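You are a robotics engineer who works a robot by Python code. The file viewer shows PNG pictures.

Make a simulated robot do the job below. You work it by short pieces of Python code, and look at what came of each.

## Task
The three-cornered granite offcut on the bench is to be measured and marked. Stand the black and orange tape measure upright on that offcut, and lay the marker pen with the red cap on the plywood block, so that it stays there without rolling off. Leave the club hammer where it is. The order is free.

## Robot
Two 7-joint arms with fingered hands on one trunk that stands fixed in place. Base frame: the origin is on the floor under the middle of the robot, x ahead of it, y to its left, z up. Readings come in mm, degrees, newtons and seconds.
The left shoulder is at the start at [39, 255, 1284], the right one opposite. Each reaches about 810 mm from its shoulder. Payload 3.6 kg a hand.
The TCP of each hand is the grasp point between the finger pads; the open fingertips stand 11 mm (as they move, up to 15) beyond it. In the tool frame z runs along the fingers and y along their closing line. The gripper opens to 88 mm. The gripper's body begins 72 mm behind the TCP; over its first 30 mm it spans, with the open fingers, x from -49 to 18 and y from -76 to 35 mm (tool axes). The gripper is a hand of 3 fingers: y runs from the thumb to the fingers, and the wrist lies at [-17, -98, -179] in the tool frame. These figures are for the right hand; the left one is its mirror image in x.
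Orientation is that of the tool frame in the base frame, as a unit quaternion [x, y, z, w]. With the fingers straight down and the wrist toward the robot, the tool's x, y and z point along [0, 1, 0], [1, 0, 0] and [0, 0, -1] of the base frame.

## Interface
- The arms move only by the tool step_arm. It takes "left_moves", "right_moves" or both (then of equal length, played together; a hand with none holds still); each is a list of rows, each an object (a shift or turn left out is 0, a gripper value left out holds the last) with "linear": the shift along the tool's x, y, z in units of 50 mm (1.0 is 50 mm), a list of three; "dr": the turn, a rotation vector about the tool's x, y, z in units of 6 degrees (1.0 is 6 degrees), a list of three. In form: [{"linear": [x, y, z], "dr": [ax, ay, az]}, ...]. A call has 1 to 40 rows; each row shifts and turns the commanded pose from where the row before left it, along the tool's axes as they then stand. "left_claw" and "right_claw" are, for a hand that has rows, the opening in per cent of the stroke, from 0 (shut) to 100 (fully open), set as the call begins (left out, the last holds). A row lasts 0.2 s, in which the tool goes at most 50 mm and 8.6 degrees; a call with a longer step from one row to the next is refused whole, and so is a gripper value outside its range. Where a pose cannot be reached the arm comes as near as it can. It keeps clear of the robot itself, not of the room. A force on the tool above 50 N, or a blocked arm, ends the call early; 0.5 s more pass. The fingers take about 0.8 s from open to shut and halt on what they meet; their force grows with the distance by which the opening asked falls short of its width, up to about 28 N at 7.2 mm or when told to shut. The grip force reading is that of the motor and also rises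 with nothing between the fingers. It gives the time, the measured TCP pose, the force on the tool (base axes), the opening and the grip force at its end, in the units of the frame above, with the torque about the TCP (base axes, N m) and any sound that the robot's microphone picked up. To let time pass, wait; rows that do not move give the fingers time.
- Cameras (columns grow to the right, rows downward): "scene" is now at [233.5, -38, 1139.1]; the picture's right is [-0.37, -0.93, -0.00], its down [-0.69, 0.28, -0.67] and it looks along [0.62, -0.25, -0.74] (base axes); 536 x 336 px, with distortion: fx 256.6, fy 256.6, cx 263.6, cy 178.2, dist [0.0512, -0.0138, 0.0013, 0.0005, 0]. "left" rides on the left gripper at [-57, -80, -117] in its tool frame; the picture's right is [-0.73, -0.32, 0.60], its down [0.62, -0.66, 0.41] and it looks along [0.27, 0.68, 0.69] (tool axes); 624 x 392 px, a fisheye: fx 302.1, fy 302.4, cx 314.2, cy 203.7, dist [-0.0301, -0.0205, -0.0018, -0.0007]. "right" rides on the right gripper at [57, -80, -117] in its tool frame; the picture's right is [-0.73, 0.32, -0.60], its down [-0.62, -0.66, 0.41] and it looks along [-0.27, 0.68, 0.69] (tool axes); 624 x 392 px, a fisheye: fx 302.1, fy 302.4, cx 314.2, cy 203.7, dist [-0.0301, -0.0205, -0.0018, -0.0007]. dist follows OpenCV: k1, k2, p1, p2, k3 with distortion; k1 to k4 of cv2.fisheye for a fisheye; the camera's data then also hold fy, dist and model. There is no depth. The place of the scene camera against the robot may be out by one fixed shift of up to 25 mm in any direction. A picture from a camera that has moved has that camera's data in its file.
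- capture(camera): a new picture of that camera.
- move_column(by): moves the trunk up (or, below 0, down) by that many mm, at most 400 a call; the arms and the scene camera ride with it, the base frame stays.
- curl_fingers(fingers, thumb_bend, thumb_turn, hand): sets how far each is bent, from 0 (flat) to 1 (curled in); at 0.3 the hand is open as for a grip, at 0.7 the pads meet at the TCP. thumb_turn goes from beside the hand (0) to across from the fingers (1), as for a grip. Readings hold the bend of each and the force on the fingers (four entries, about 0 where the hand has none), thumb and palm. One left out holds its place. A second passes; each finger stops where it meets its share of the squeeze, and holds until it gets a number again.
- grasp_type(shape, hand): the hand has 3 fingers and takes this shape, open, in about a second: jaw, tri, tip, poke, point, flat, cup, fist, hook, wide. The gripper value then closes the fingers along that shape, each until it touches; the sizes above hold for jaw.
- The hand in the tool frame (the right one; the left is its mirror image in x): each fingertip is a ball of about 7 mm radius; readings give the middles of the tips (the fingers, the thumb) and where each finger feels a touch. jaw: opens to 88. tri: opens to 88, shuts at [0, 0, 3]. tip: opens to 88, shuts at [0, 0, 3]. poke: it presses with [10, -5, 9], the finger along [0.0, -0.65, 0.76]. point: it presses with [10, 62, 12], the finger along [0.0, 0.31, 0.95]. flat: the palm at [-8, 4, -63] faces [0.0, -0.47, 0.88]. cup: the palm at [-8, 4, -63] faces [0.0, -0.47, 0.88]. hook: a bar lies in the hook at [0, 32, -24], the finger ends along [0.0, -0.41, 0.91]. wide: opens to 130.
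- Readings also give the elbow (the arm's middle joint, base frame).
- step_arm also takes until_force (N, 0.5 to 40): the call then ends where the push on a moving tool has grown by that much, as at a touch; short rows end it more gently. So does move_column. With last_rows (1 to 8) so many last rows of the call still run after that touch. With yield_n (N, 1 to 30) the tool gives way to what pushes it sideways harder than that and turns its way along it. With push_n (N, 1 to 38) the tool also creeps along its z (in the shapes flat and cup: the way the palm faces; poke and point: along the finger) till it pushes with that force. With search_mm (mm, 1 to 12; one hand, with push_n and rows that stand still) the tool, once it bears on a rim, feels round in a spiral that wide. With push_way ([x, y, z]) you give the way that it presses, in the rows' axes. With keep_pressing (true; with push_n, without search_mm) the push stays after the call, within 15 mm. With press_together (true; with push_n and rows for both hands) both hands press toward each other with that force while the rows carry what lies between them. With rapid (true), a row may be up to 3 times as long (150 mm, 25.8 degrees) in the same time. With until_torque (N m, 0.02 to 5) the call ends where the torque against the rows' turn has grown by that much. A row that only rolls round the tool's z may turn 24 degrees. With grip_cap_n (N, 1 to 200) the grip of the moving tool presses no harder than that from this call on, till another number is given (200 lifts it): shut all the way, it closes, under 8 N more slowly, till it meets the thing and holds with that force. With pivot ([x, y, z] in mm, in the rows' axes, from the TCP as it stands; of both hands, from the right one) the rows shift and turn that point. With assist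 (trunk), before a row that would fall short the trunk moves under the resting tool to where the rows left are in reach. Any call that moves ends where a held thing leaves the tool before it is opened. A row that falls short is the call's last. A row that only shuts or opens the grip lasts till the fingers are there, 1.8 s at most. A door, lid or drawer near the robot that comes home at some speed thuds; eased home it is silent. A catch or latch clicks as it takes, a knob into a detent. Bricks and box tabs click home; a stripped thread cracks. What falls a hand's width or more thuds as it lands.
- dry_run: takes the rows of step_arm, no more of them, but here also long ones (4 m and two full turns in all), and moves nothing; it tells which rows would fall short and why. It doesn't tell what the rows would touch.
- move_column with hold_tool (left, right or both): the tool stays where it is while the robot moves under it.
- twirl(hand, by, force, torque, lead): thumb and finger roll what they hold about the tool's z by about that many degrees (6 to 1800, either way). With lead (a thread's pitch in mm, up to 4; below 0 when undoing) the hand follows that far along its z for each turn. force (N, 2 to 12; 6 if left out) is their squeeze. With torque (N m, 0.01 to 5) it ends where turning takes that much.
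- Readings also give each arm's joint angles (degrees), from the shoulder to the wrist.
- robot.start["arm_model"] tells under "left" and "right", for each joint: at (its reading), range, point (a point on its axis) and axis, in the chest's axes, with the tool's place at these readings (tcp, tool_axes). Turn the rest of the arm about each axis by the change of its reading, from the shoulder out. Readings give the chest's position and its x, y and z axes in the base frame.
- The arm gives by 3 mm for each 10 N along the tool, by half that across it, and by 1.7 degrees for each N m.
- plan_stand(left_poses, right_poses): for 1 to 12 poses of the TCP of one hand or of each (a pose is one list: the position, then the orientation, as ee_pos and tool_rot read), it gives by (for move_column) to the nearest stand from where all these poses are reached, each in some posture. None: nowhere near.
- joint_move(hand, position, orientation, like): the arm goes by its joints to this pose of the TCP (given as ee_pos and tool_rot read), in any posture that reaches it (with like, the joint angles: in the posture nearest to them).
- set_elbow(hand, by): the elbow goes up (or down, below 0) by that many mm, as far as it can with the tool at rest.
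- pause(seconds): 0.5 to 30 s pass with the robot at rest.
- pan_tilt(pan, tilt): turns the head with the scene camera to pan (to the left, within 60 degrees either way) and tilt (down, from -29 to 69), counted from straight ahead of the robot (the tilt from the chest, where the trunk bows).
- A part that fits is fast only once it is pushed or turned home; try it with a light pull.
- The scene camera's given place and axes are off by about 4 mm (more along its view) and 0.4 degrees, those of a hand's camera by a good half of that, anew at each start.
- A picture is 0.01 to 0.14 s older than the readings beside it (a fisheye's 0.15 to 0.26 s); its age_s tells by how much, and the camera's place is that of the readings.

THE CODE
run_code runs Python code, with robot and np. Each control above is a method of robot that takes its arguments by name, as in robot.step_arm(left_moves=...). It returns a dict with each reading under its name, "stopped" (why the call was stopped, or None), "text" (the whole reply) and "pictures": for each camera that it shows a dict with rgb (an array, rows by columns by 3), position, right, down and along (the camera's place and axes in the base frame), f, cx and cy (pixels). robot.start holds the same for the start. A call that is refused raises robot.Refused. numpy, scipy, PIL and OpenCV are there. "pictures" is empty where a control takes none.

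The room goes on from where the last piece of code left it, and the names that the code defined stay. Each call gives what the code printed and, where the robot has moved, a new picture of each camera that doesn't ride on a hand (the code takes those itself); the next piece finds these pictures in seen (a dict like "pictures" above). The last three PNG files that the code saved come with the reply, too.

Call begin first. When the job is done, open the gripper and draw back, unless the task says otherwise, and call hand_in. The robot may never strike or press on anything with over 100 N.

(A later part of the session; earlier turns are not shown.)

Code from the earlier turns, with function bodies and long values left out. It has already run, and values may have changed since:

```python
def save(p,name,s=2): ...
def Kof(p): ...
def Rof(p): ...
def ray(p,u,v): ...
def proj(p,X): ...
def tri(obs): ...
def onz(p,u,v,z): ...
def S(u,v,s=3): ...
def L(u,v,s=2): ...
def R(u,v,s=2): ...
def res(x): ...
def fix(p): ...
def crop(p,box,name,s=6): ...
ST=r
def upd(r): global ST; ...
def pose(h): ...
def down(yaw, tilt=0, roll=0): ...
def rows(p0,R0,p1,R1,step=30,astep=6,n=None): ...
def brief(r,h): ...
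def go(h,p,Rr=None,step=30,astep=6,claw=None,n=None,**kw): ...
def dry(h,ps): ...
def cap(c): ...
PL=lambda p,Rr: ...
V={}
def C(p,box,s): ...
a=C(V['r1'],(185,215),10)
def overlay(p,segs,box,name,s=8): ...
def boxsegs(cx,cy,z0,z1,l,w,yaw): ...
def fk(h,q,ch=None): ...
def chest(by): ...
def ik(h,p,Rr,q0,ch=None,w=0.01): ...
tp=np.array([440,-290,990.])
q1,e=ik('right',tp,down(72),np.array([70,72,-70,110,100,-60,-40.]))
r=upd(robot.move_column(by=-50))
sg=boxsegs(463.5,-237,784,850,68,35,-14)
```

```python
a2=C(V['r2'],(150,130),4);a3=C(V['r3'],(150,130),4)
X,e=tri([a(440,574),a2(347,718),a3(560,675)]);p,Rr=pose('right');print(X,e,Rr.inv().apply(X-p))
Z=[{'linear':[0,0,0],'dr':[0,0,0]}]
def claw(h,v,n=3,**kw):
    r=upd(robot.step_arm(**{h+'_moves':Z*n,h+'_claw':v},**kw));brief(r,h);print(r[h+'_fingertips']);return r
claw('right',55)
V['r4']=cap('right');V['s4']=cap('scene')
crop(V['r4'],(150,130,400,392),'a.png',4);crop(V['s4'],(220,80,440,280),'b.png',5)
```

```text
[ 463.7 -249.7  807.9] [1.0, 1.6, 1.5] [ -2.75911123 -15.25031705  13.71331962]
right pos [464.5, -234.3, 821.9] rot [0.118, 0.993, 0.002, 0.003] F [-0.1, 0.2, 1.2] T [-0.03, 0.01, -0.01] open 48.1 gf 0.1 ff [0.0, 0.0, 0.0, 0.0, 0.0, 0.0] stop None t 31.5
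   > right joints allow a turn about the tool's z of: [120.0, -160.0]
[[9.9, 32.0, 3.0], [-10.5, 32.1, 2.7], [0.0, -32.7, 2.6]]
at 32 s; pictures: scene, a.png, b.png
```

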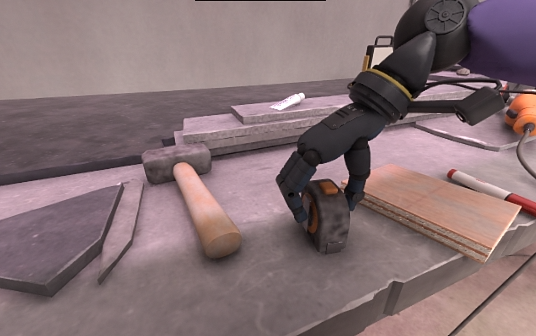

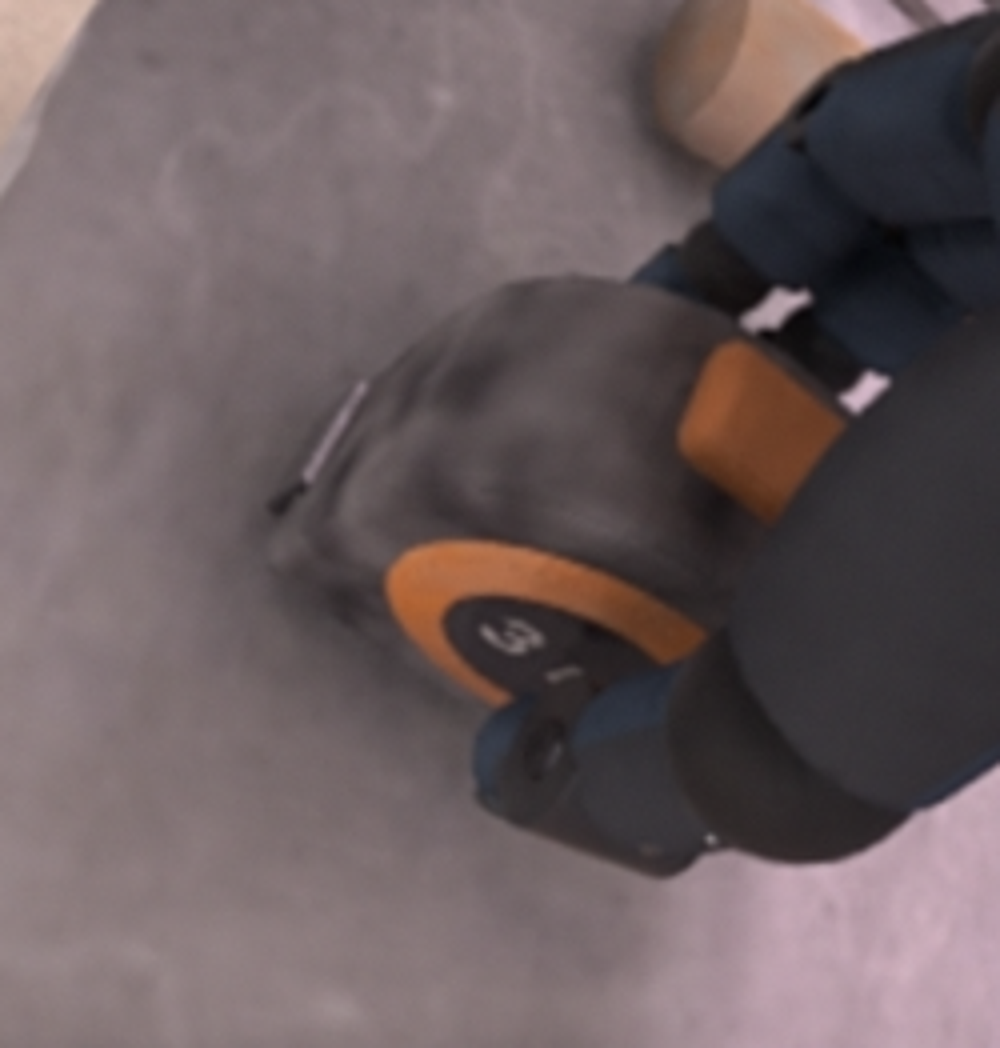

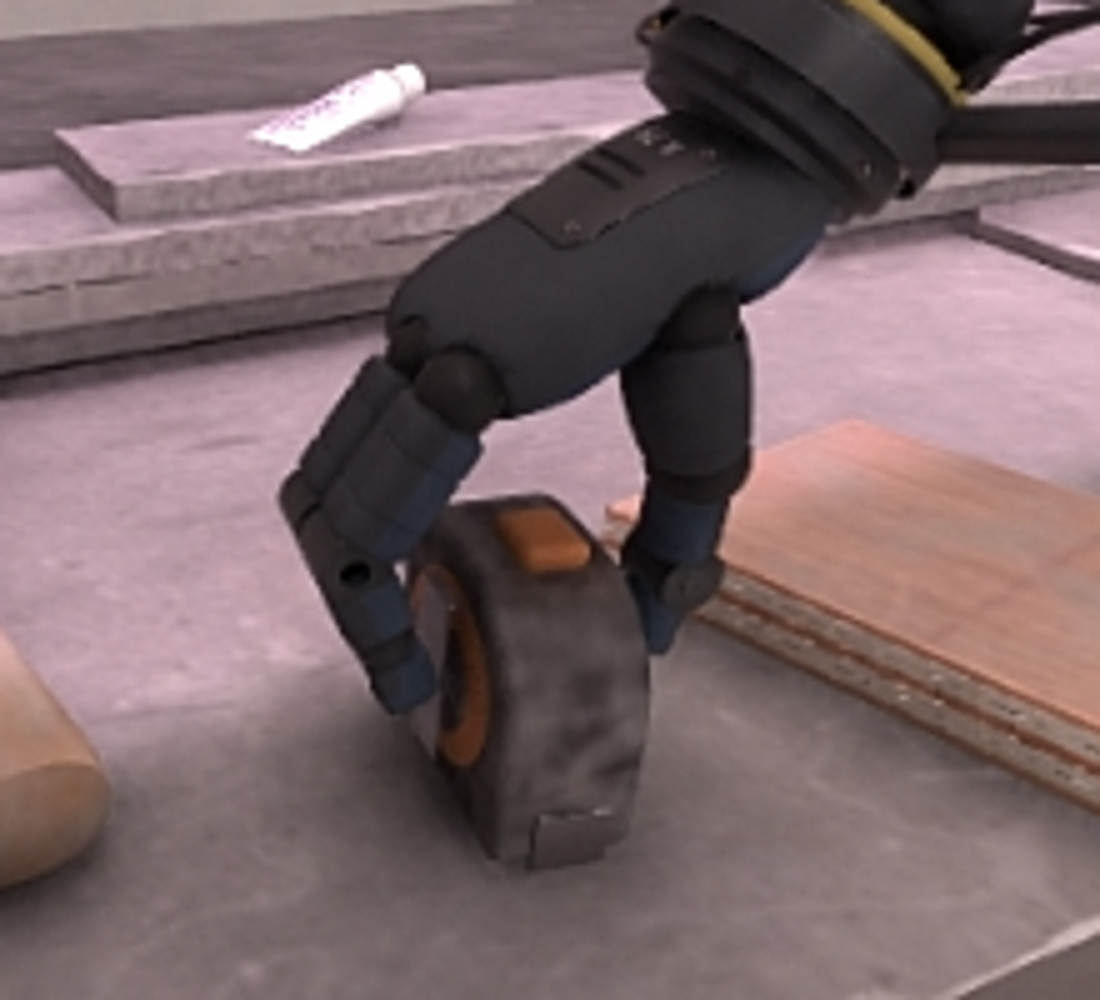

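```python
claw('right',42,2)
r=claw('right',0,6,grip_cap_n=16);print(r['text'])
V['r5']=cap('right');V['s5']=cap('scene')
crop(V['r5'],(150,130,400,392),'a.png',4);crop(V['s5'],(220,80,440,280),'b.png',5)
```

```text
right pos [464.5, -233.9, 822.1] rot [0.118, 0.993, 0.003, 0.003] F [0.3, 0.8, 0.3] T [-0.02, 0.01, -0.03] open 36.2 gf 2.4 ff [3.4, 1.3, 0.0, 0.0, 3.4, 0.0] stop None t 32.8
   > right joints allow a turn about the tool's z of: [120.0, -160.0]
[[10.2, 25.9, 3.3], [-10.3, 25.9, 3.0], [-1.0, -25.2, 2.4]]
right pos [464.5, -234.3, 821.8] rot [0.118, 0.993, 0.003, 0.003] F [0.2, 0.0, -0.4] T [0.04, -0.02, -0.02] open 33.2 gf 15.6 ff [14.0, 2.3, 0.0, 0.1, 15.7, 0.0] stop None t 34.4
   > right joints allow a turn about the tool's z of: [120.0, -160.0]
[[10.7, 25.1, 3.4], [-10.5, 24.7, 3.7], [-1.0, -25.2, 2.4]]
clock: 34.4
left_ee_pos: [432.1, 330.8, 1063.1]
left_tool_rot: [0.821, 0.571, 0.001, 0.001]
left_force: [-0.8, -0.6, 0.2]
left_mean force: [0.2, -0.22, -0.2]
left_wrist_torque: [0.01, -0.01, 0.03]
left_opening: 87.7
left_grasp_force: 0.0
left_shape: jaw
left_bend: [0.3, 0.3, 0.97]
left_finger forces: [0.0, 0.0, 0.0, 0.1, 0.0, 0.0]
left_fingertips: [[-10.7, 51.5, 2.9], [10.4, 51.1, 3.1], [-0.3, -51.2, 1.2]]
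left_joint angles: [56.7, 73.9, -17.4, 128.5, 83.9, -88.3, 25.9]
left_elbow: [168.6, 550.7, 1087.2]
right_ee_pos: [464.5, -234.3, 821.8]
right_tool_rot: [0.118, 0.993, 0.003, 0.003]
right_force: [0.2, 0.0, -0.4]
right_mean force: [0.11, 0.15, -0.22]
right_wrist_torque: [0.04, -0.02, -0.02]
right_opening: 33.2
right_grasp_force: 15.6
right_shape: jaw
right_bend: [0.54, 0.57, 1.0]
right_finger forces: [14.0, 2.3, 0.0, 0.1, 15.7, 0.0]
right_fingertips: [[10.7, 25.1, 3.4], [-10.5, 24.7, 3.7], [-1.0, -25.2, 2.4]]
right_touch: [[9.0, 19.6, 3.0], [-5.2, 22.1, 2.6], [-0.7, -18.7, 1.4]]
right_joint angles: [45.7, 54.4, -45.0, 106.8, 86.1, -66.2, -41.1]
right_elbow: [212.4, -494.2, 986.4]
right joints allow a turn about the tool's z of: [120.0, -160.0]
trunk travel left (down, up): [-276.0, 481.0]
chest position: [60.8, -0.9, 1133.1]
chest axes: [[0.9881, 0.0, -0.1536], [0.0, 1.0, -0.0002], [0.1536, 0.0002, 0.9881]]
head pan, tilt: [-25.0, 28.0]
at 34 s; pictures: scene, a.png, b.png
```

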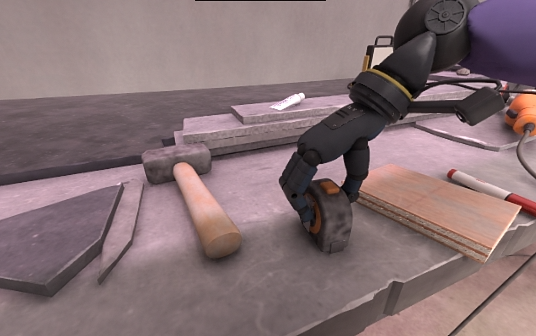

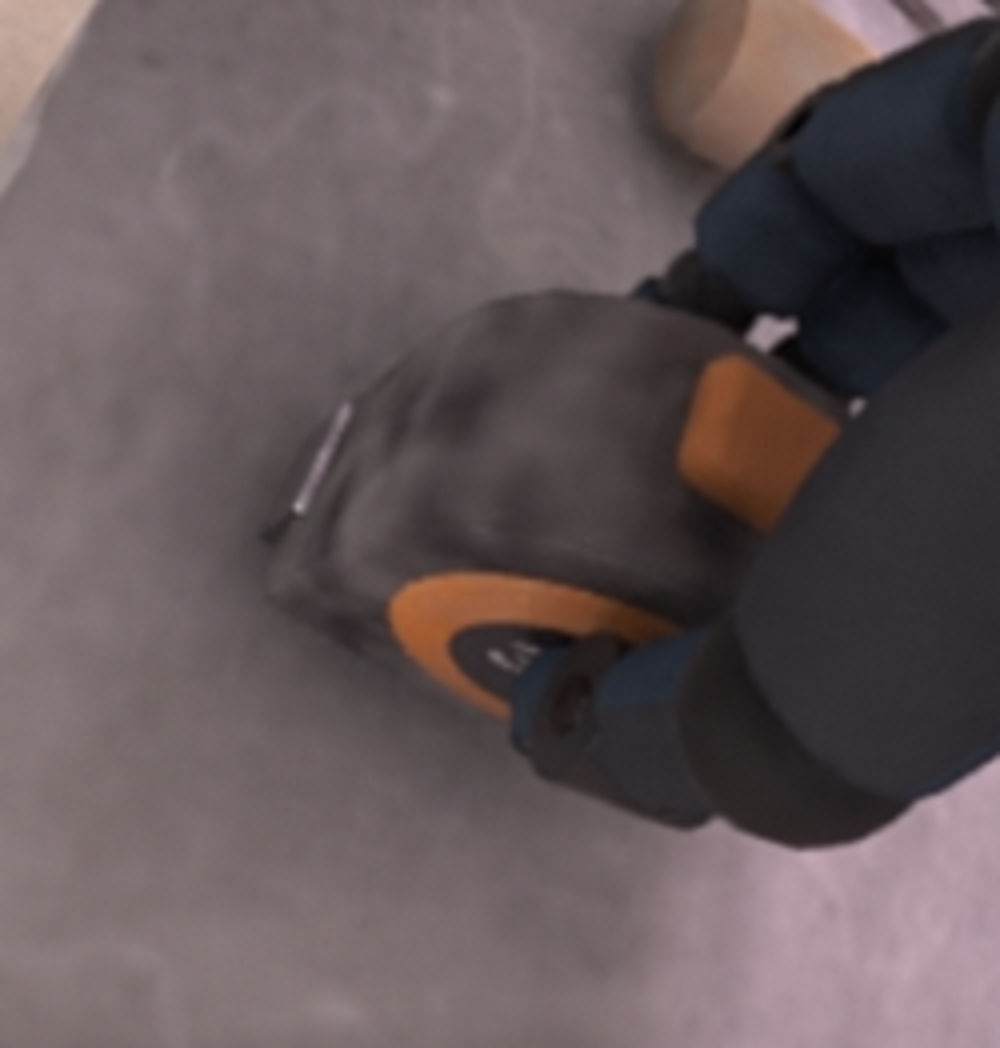

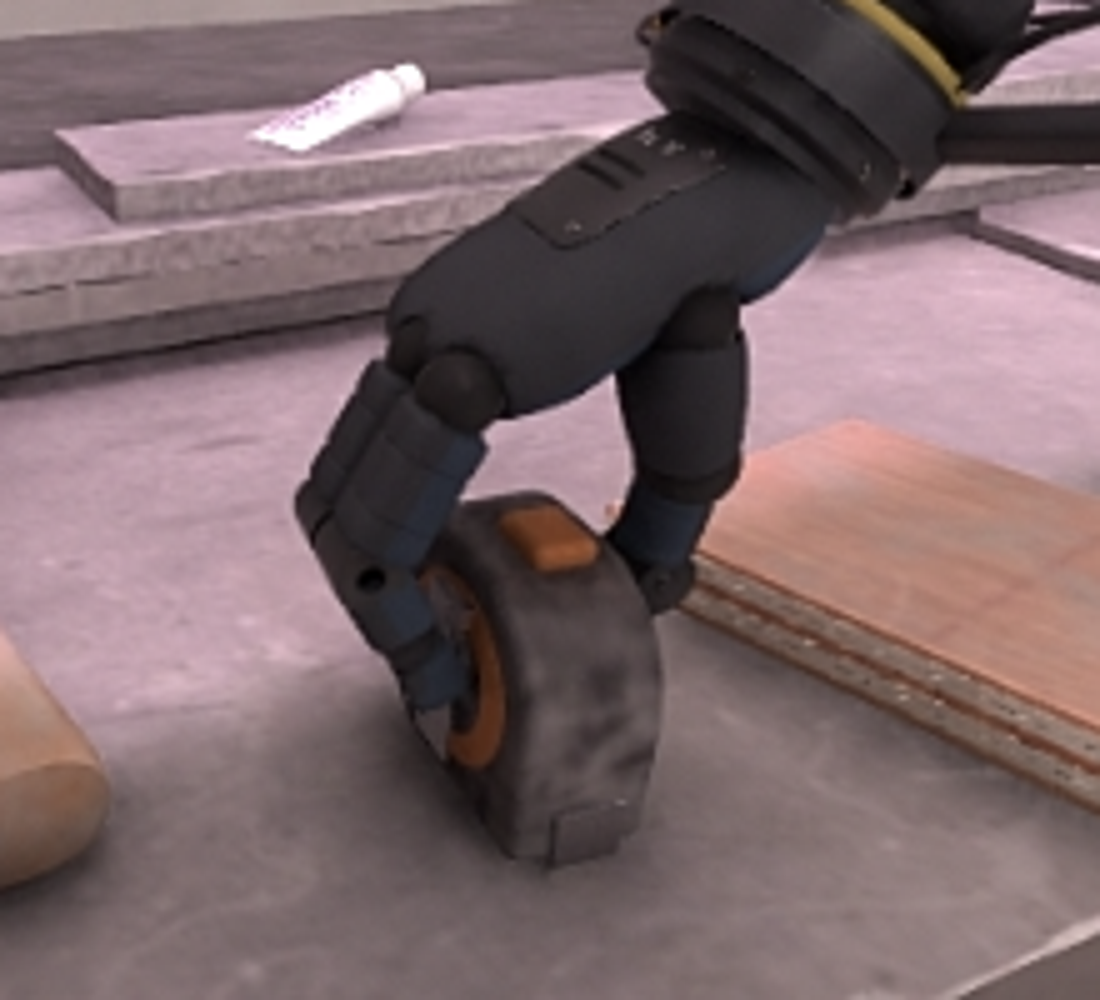

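```python
go('right',[464.5,-234.3,842],down(76),step=5)
r=upd(robot.pause(seconds=0.6));print(r['right_mean force'] if 'right_mean force' in r else r['right_force'])
V['r6']=cap('right');V['s6']=cap('scene')
crop(V['r6'],(150,130,400,392),'a.png',4);crop(V['s6'],(220,80,440,280),'b.png',5)
```

```text
right pos [463.6, -234.2, 841.7] rot [0.122, 0.993, -0.002, 0.001] F [-0.8, -0.5, -2.9] T [0.0, 0.03, 0.0] open 33.2 gf 15.7 ff [14.4, 1.8, 0.0, 0.1, 15.6, 0.0] stop None t 35.9
   > right joints allow a turn about the tool's z of: [110.0, -160.0]
[-0.11, 0.23, -2.23]
at 36 s; pictures: scene, a.png, b.png
```

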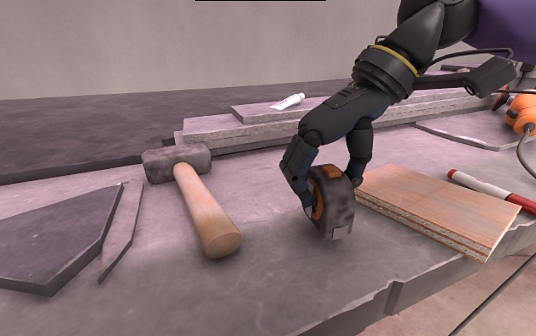

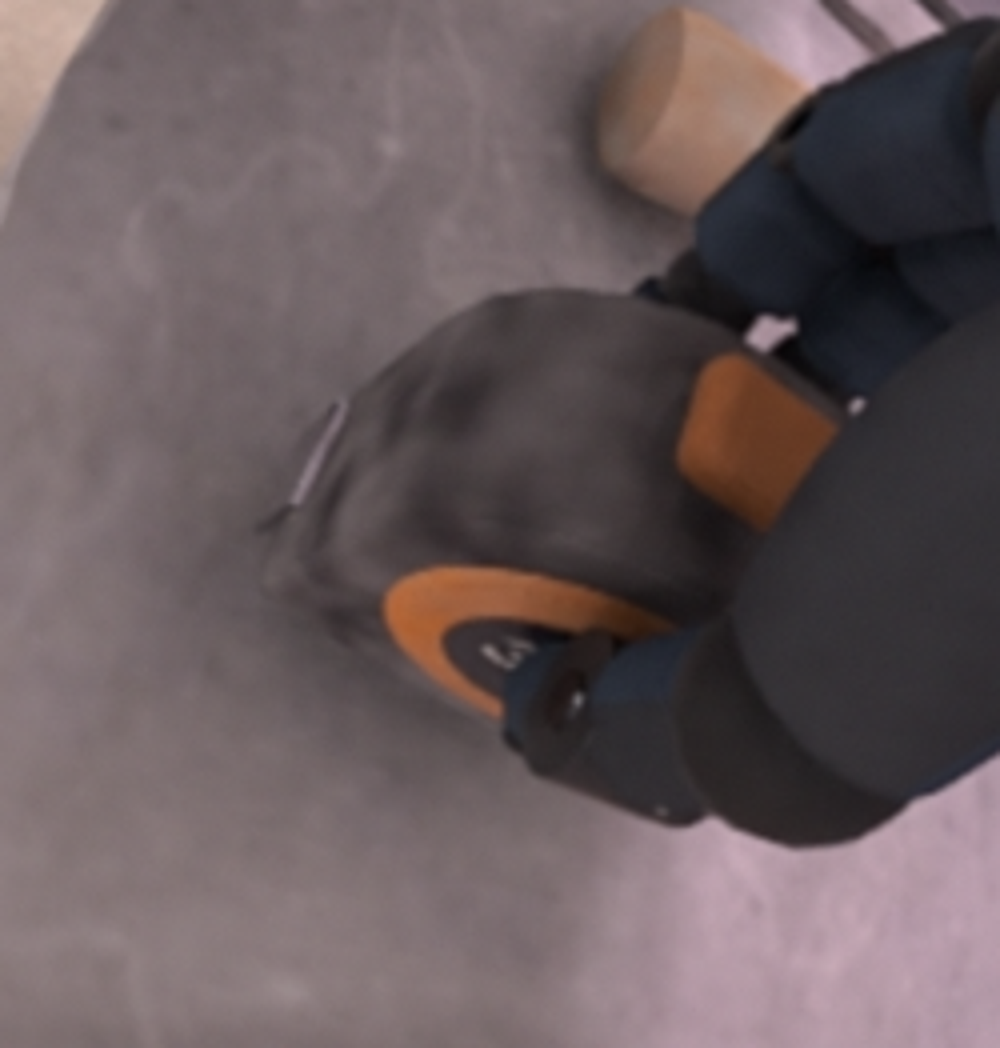

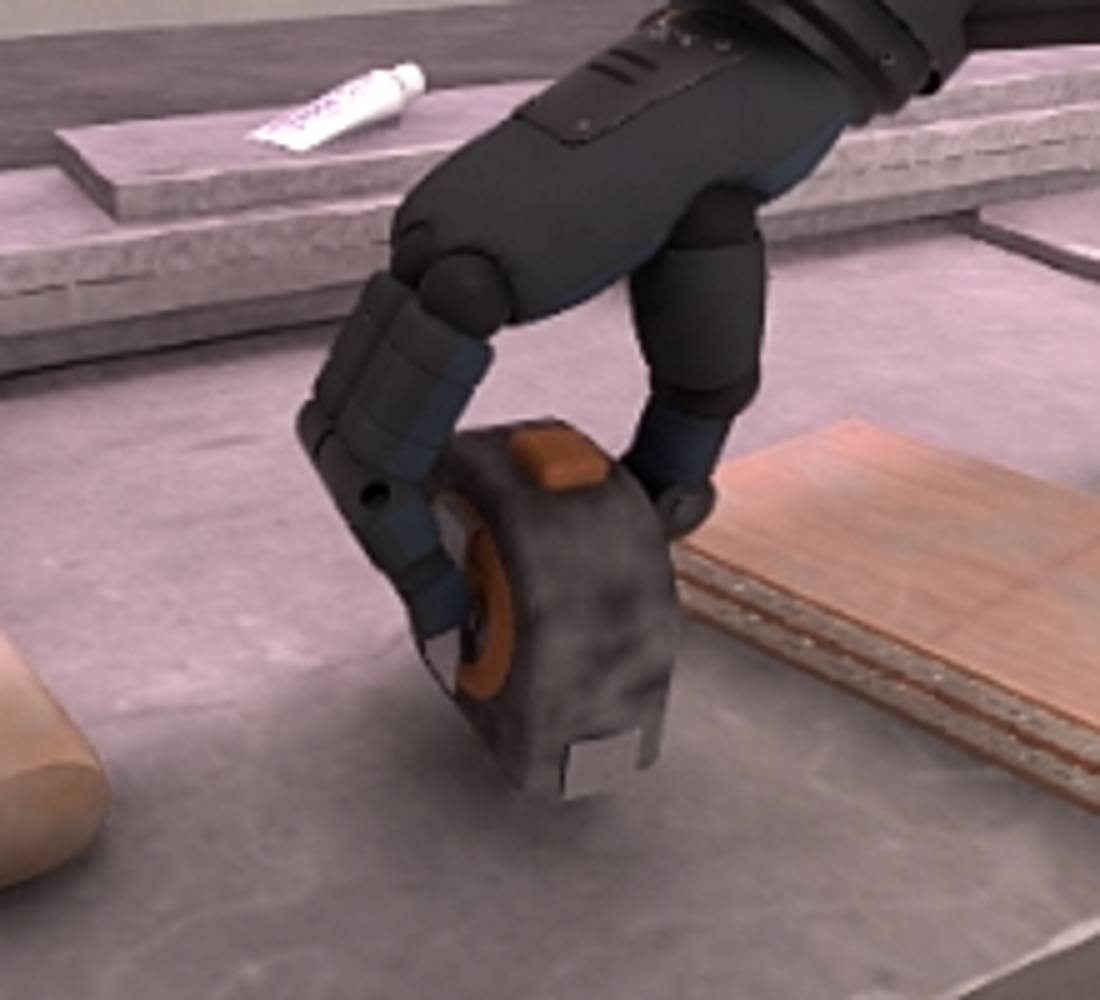

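```python
go('right',[464,-234,925],down(76),step=15)
upd(robot.pan_tilt(pan=8,tilt=25))
go('right',[587,67,925],down(62),step=18)
go('right',[587,67,865],down(62),step=10,until_force=4)
print(ST['right_joint angles'],ST['right_elbow'])
V['r7']=cap('right');V['s7']=cap('scene');V['l7']=cap('left')
save(V['r7'],'a.png');crop(V['s7'],(130,60,400,280),'b.png',5);crop(V['l7'],(360,0,624,260),'c.png',4)
```

```text
right pos [464.5, -234.6, 924.5] rot [0.122, 0.993, 0.001, 0.001] F [-0.3, -0.6, -2.2] T [-0.02, -0.03, 0.0] open 33.1 gf 15.4 ff [14.5, 1.8, 0.1, 0.0, 15.6, 0.1] stop None t 38.1
   > right joints allow a turn about the tool's z of: [170.0, -160.0]
right pos [588.3, 67.6, 922.3] rot [0.242, 0.97, -0.002, 0.0] F [-0.6, 0.9, -1.5] T [-0.03, 0.0, -0.01] open 32.5 gf 15.8 ff [13.7, 1.2, 0.0, 0.0, 14.5, 0.0] stop None t 44.1
   > right joints allow a turn about the tool's z of: [110.0, -40.0]
right pos [585.4, 65.9, 867.1] rot [0.242, 0.97, -0.002, 0.0] F [-0.3, -0.7, -1.7] T [0.0, 0.0, 0.0] open 32.5 gf 15.8 ff [13.5, 1.4, 0.0, 0.1, 14.3, 0.0] stop None t 46.9
   > right joints allow a turn about the tool's z of: [110.0, -40.0]
[71.2, 2.5, -59.5, 68.1, 58.2, -66.6, -9.1] [360.5, -243.5, 1001.9]
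at 47 s; pictures: scene, a.png, b.png, c.png
```

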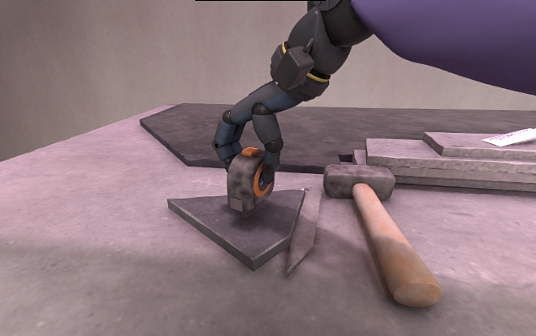

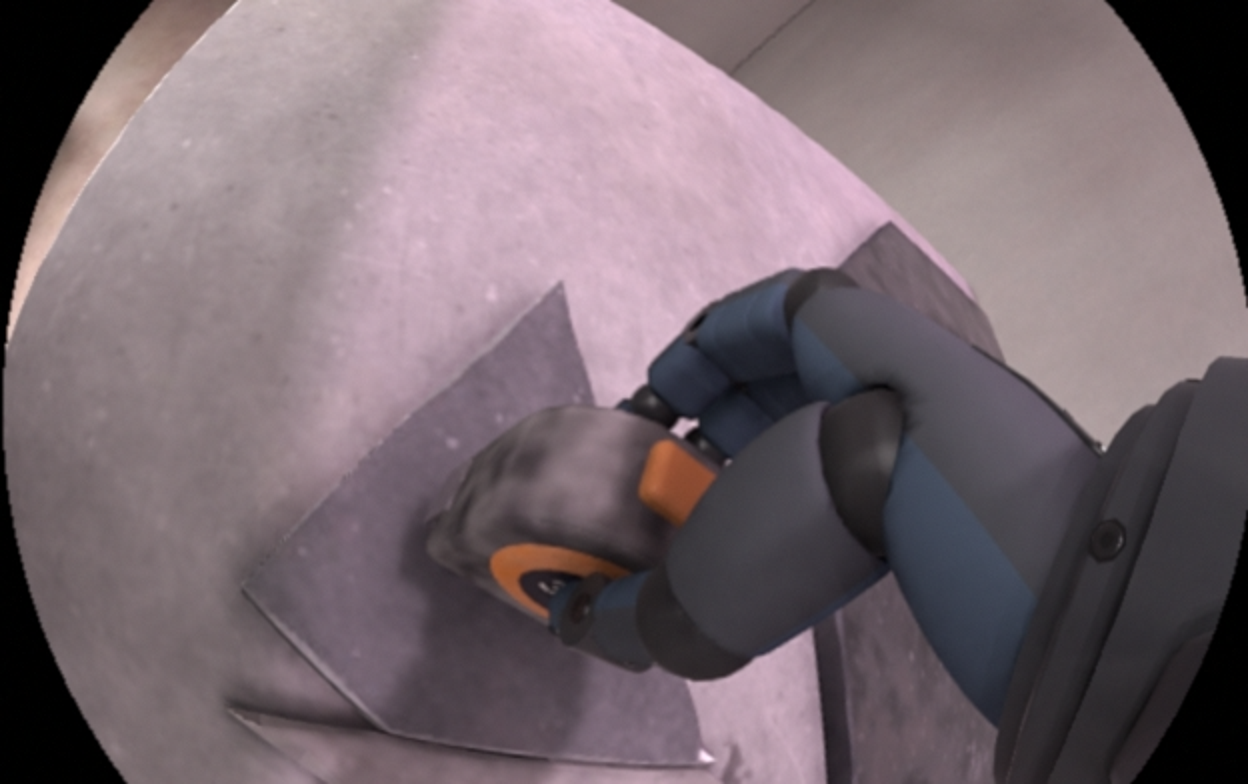

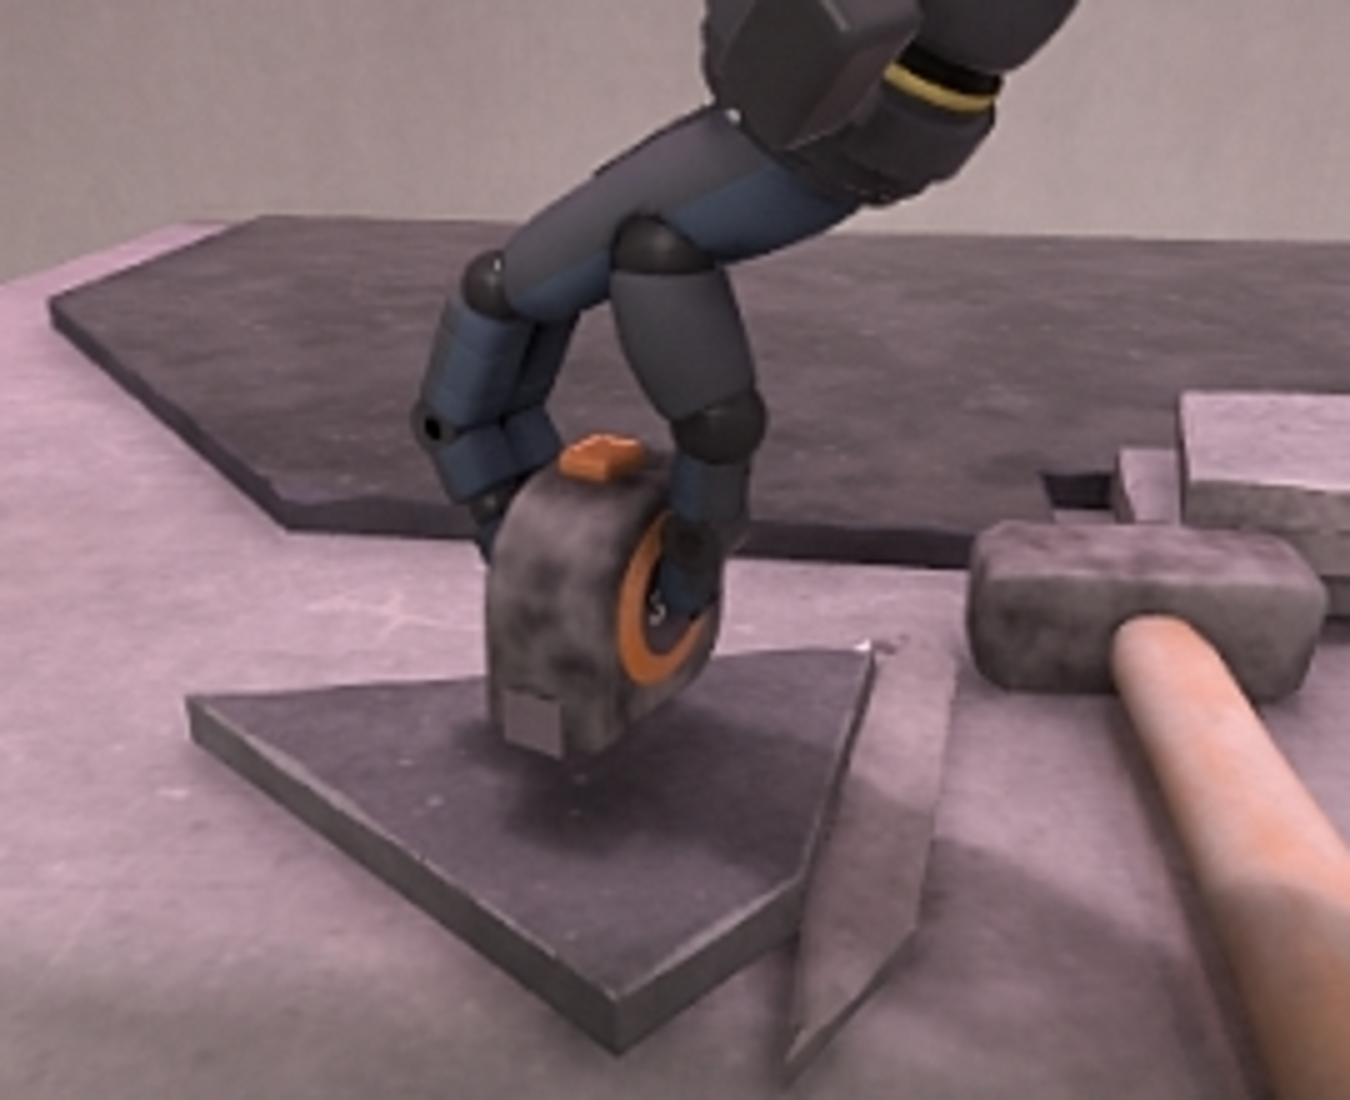

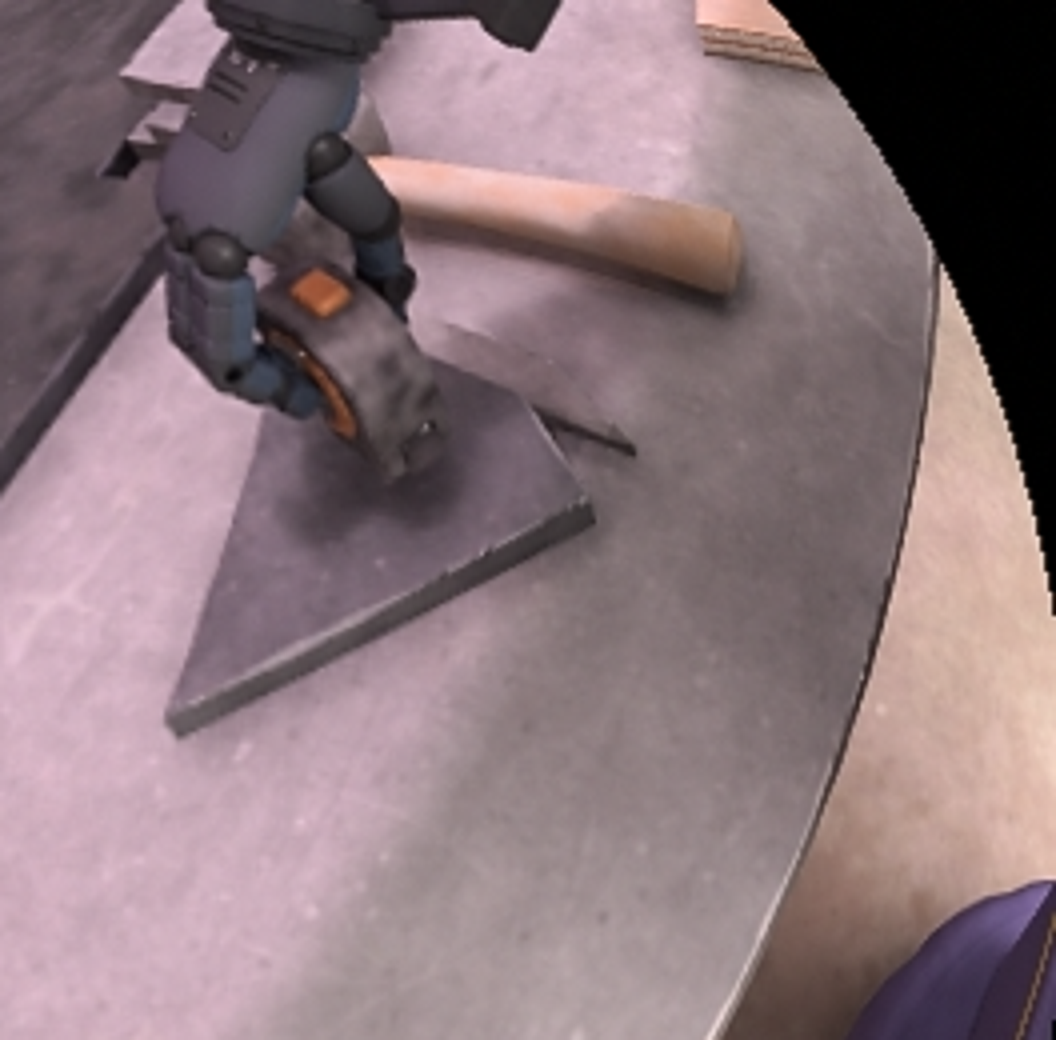

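```python
go('right',[586,66,848],down(62),step=4,until_force=3)
if ST['stopped'] is None:
    go('right',[586,66,826],down(62),step=1,until_force=3)
r=upd(robot.pause(seconds=0.6));print(r['right_mean force'],r['right_ee_pos'])
V['r8']=cap('right');V['s8']=cap('scene');V['l8']=cap('left')
crop(V['r8'],(150,130,400,392),'a.png',4);crop(V['s8'],(180,110,330,260),'b.png',7);crop(V['l8'],(380,40,540,200),'c.png',6)
```

```text
right pos [586.6, 66.6, 847.3] rot [0.242, 0.97, 0.002, -0.002] F [0.2, 0.0, -2.2] T [0.01, -0.03, 0.02] open 32.1 gf 15.2 ff [13.6, 1.6, 0.0, 0.0, 14.7, 0.1] stop None t 48.3
   > right joints allow a turn about the tool's z of: [110.0, -40.0]
right pos [586.6, 66.8, 838.9] rot [0.242, 0.97, 0.001, -0.002] F [-0.4, 0.4, -1.2] T [-0.04, -0.02, -0.01] open 32.6 gf 15.7 ff [15.0, 1.1, 0.1, 0.0, 15.5, 0.0] stop stopped in row 11 (right hand): the force on the tool changed by as much as was asked; the commanded pose now lies on the row's line, as far along as the tool got t 51.1
   > right joints allow a turn about the tool's z of: [110.0, -40.0]
   > stopped in row 11 (right hand): the force on the tool changed by as much as was asked; the commanded pose now lies on the row's line, as far along as the tool got
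[0.1, 0.47, -0.39] [586.7, 66.8, 838.9]
at 52 s; pictures: scene, a.png, b.png, c.png
```

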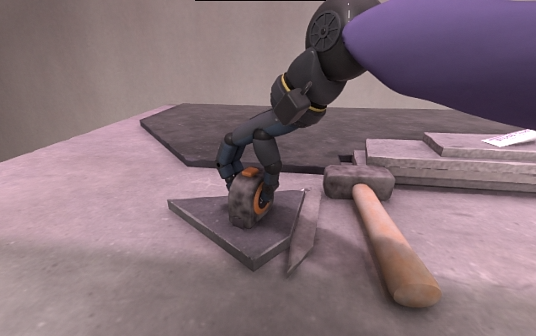

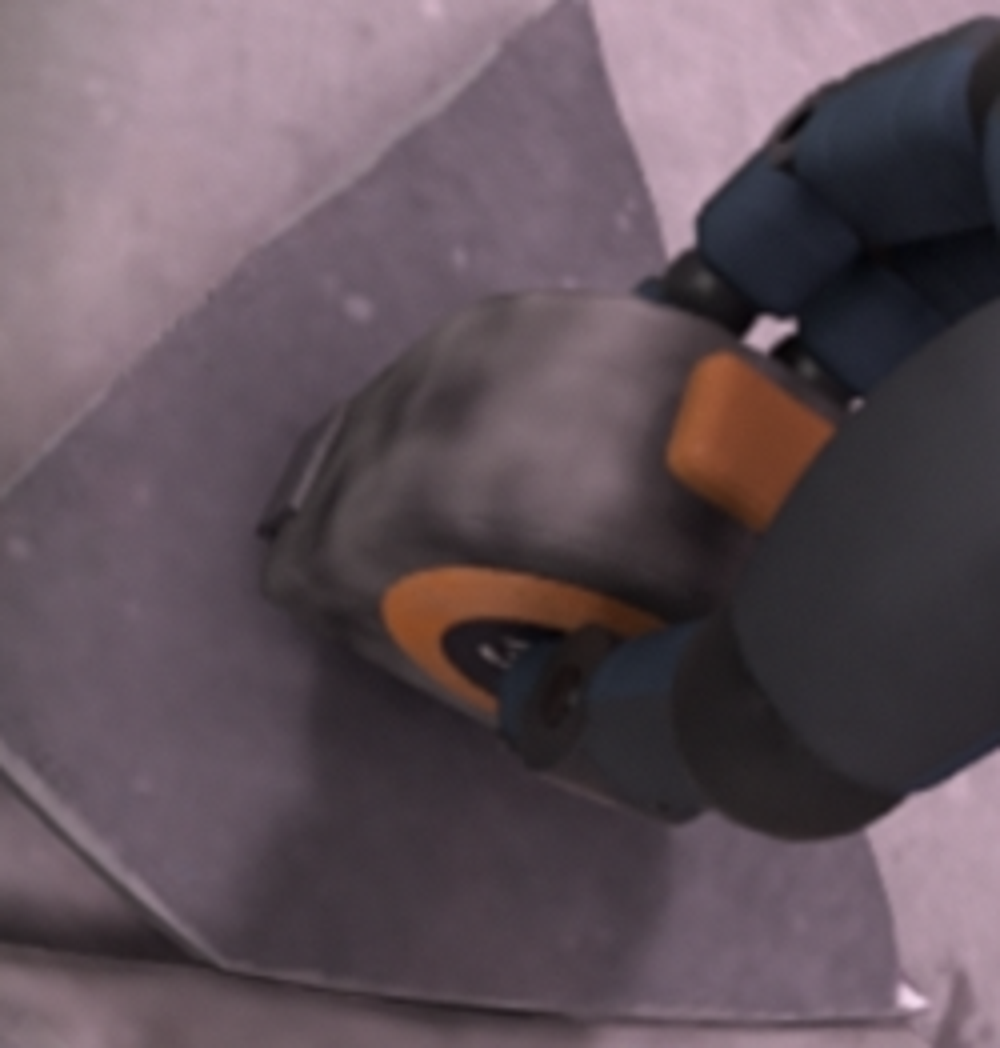

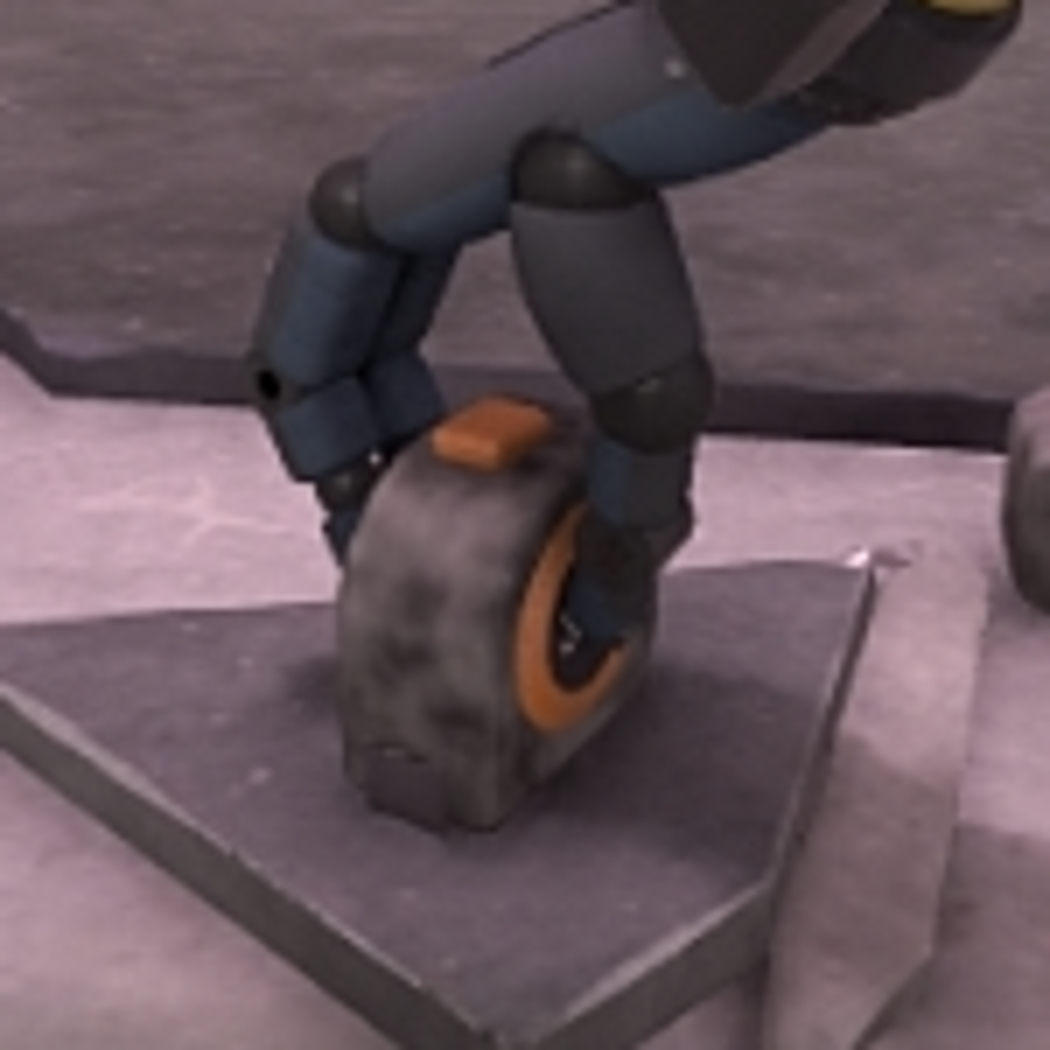

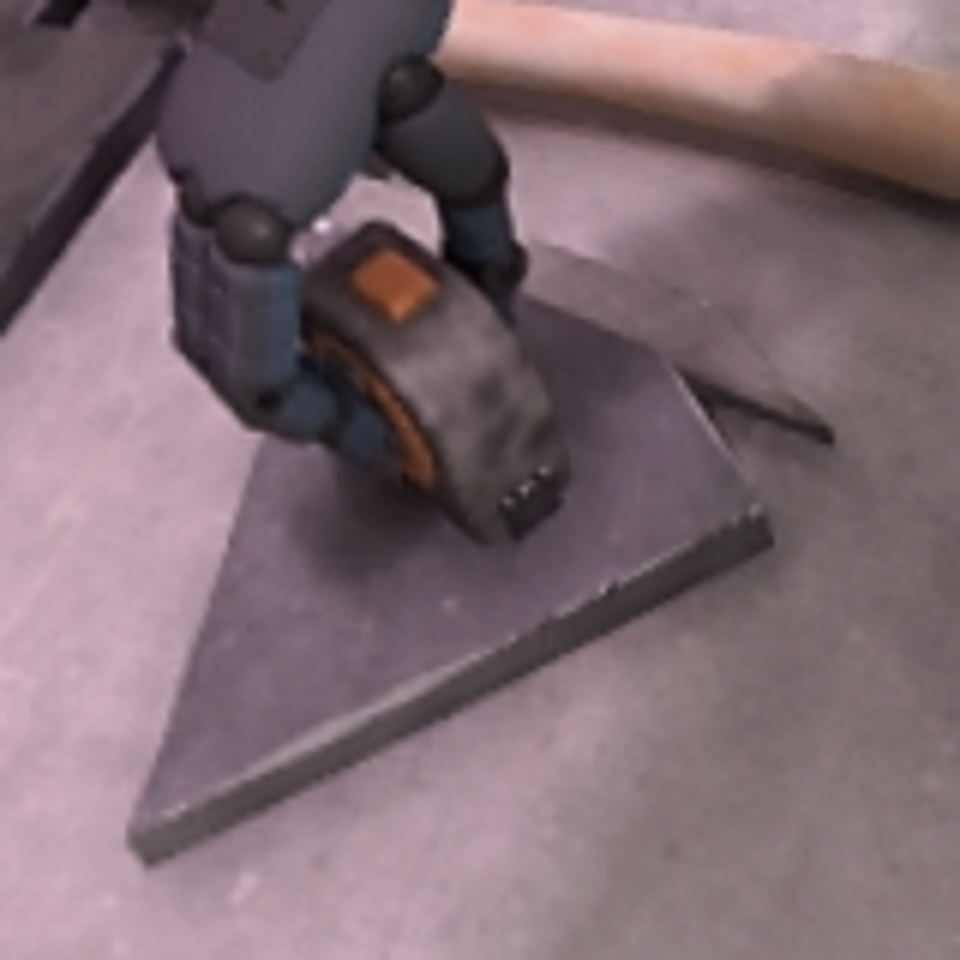

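```python
claw('right',44,3);claw('right',58,3);claw('right',85,3)
V['r9']=cap('right');V['s9']=cap('scene')
crop(V['r9'],(150,130,400,392),'a.png',4);crop(V['s9'],(180,110,330,260),'b.png',7)
```

```text
right pos [586.4, 66.4, 838.7] rot [0.243, 0.97, 0.002, -0.001] F [-0.3, 0.3, -0.1] T [-0.01, -0.03, 0.03] open 39.3 gf 0.0 ff [0.4, 0.1, 0.1, 0.0, 0.0, 0.1] stop None t 52.9
   > right joints allow a turn about the tool's z of: [110.0, -40.0]
[[9.6, 26.8, 2.5], [-10.3, 27.1, 2.8], [-0.5, -28.7, 3.1]]
right pos [586.5, 66.4, 839.0] rot [0.243, 0.97, 0.002, -0.001] F [-0.4, 0.1, 0.2] T [0.0, -0.01, -0.01] open 51.1 gf 0.0 ff [0.1, 0.1, 0.1, 0.0, 0.1, 0.0] stop None t 53.8
   > right joints allow a turn about the tool's z of: [110.0, -40.0]
[[9.8, 32.7, 3.1], [-10.5, 33.4, 2.6], [0.3, -33.8, 3.3]]
right pos [586.5, 66.4, 839.0] rot [0.243, 0.97, 0.002, -0.001] F [-0.4, 0.0, 0.7] T [0.02, -0.04, -0.03] open 75.7 gf 0.1 ff [0.1, 0.0, 0.1, 0.1, 0.1, 0.0] stop None t 55.0
   > right joints allow a turn about the tool's z of: [110.0, -40.0]
[[10.1, 44.3, 2.2], [-10.6, 45.0, 3.6], [-0.3, -45.7, 2.4]]
at 55 s; pictures: scene, a.png, b.png
```

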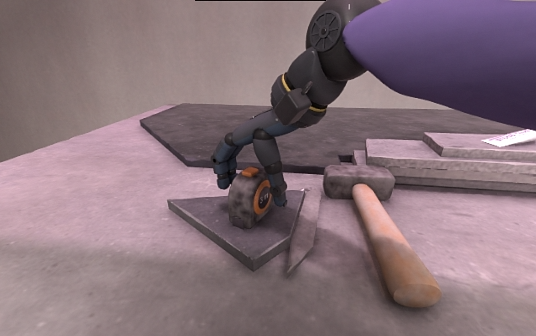

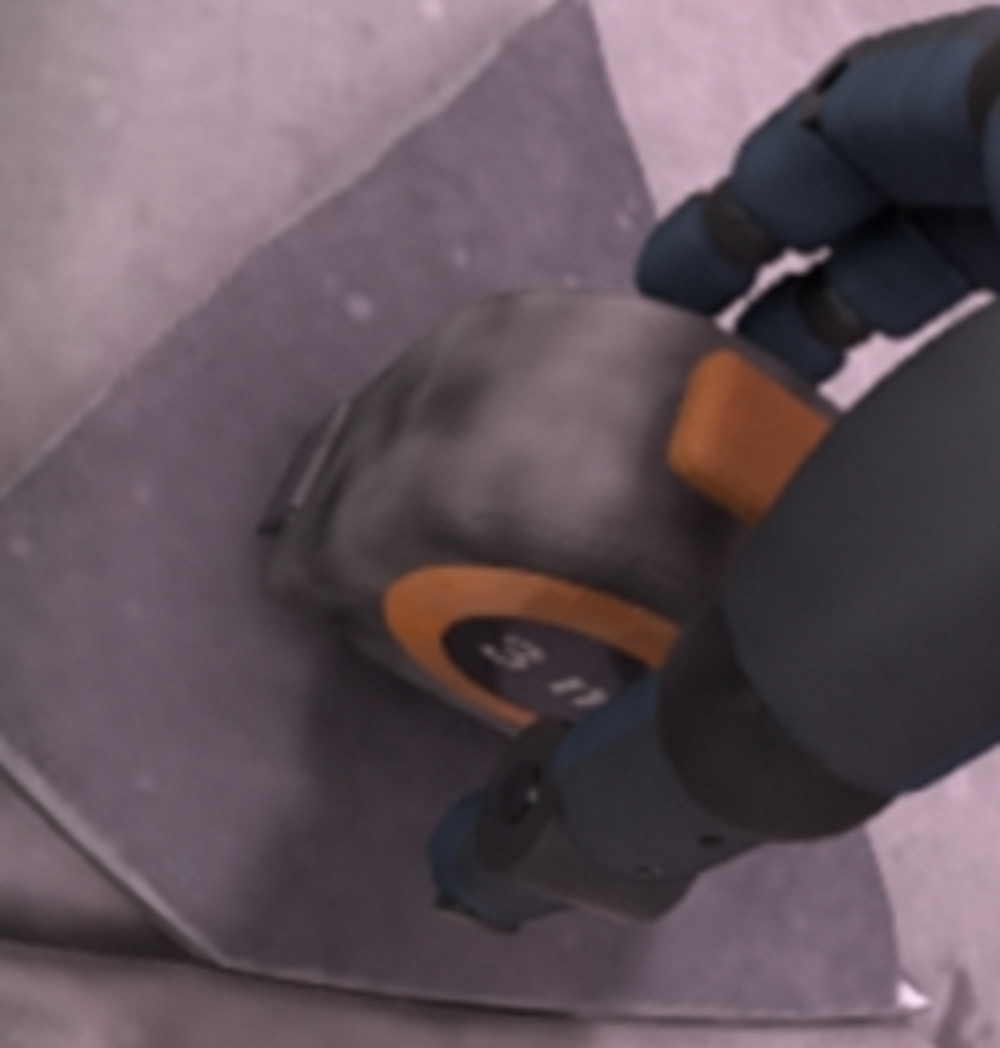

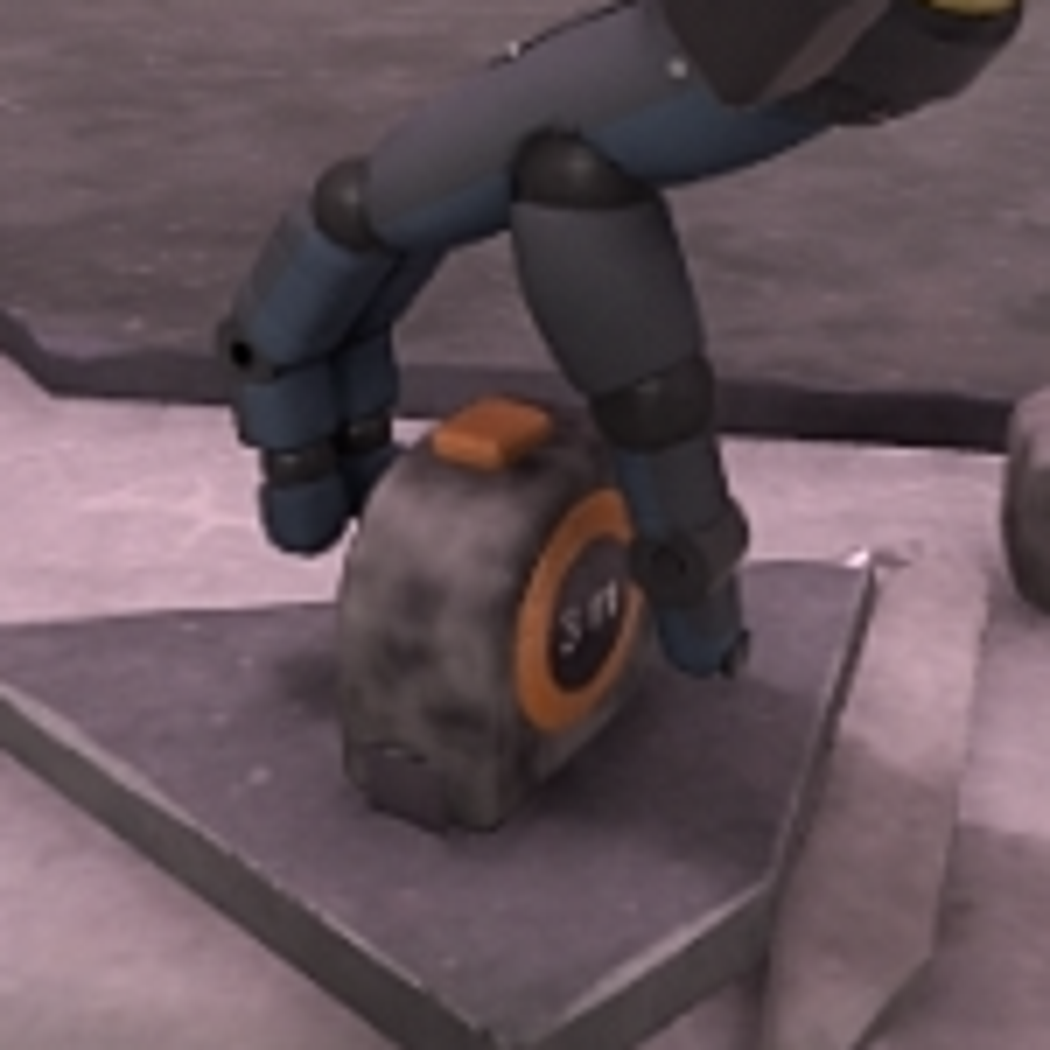

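```python
go('right',[586.5,66.4,940],down(62),step=12)
go('right',[460,-420,940],down(80),step=30)
print(ST['right_joint angles'],ST['right_elbow'])
dry('right',[([428,-525,900],down(86)),([428,-525,792],down(86)),([428,-525,860],down(86)),([450,-402,860],down(104)),([450,-402,812],down(104))])
upd(robot.pan_tilt(pan=-55,tilt=25))
V['r10']=cap('right');save(V['r10'],'a.png')
```

```text
right pos [586.9, 66.9, 939.2] rot [0.242, 0.97, 0.0, 0.001] F [-0.3, 0.0, -0.6] T [0.01, 0.06, 0.0] open 75.7 gf 0.1 ff [0.1, 0.1, 0.0, 0.0, 0.0, 0.1] stop None t 57.3
   > right joints allow a turn about the tool's z of: [110.0, -40.0]
right pos [461.0, -419.1, 938.4] rot [0.085, 0.996, 0.003, 0.001] F [-0.5, 0.0, 0.2] T [0.01, 0.02, -0.03] open 75.7 gf 0.1 ff [0.0, 0.0, 0.0, 0.0, 0.0, 0.1] stop None t 61.8
   > right joints allow a turn about the tool's z of: [140.0, -120.0]
[49.5, 70.2, -28.7, 90.8, 109.5, -89.0, -65.8] [175.7, -543.8, 1058.2]
12 every row is in reach
right fingertips at the last pose, as now bent (base frame): [[429.0, -363.0, 810.0], [448.0, -358.0, 810.0], [460.0, -449.0, 810.0]]
at 63 s; pictures: scene, a.png
```

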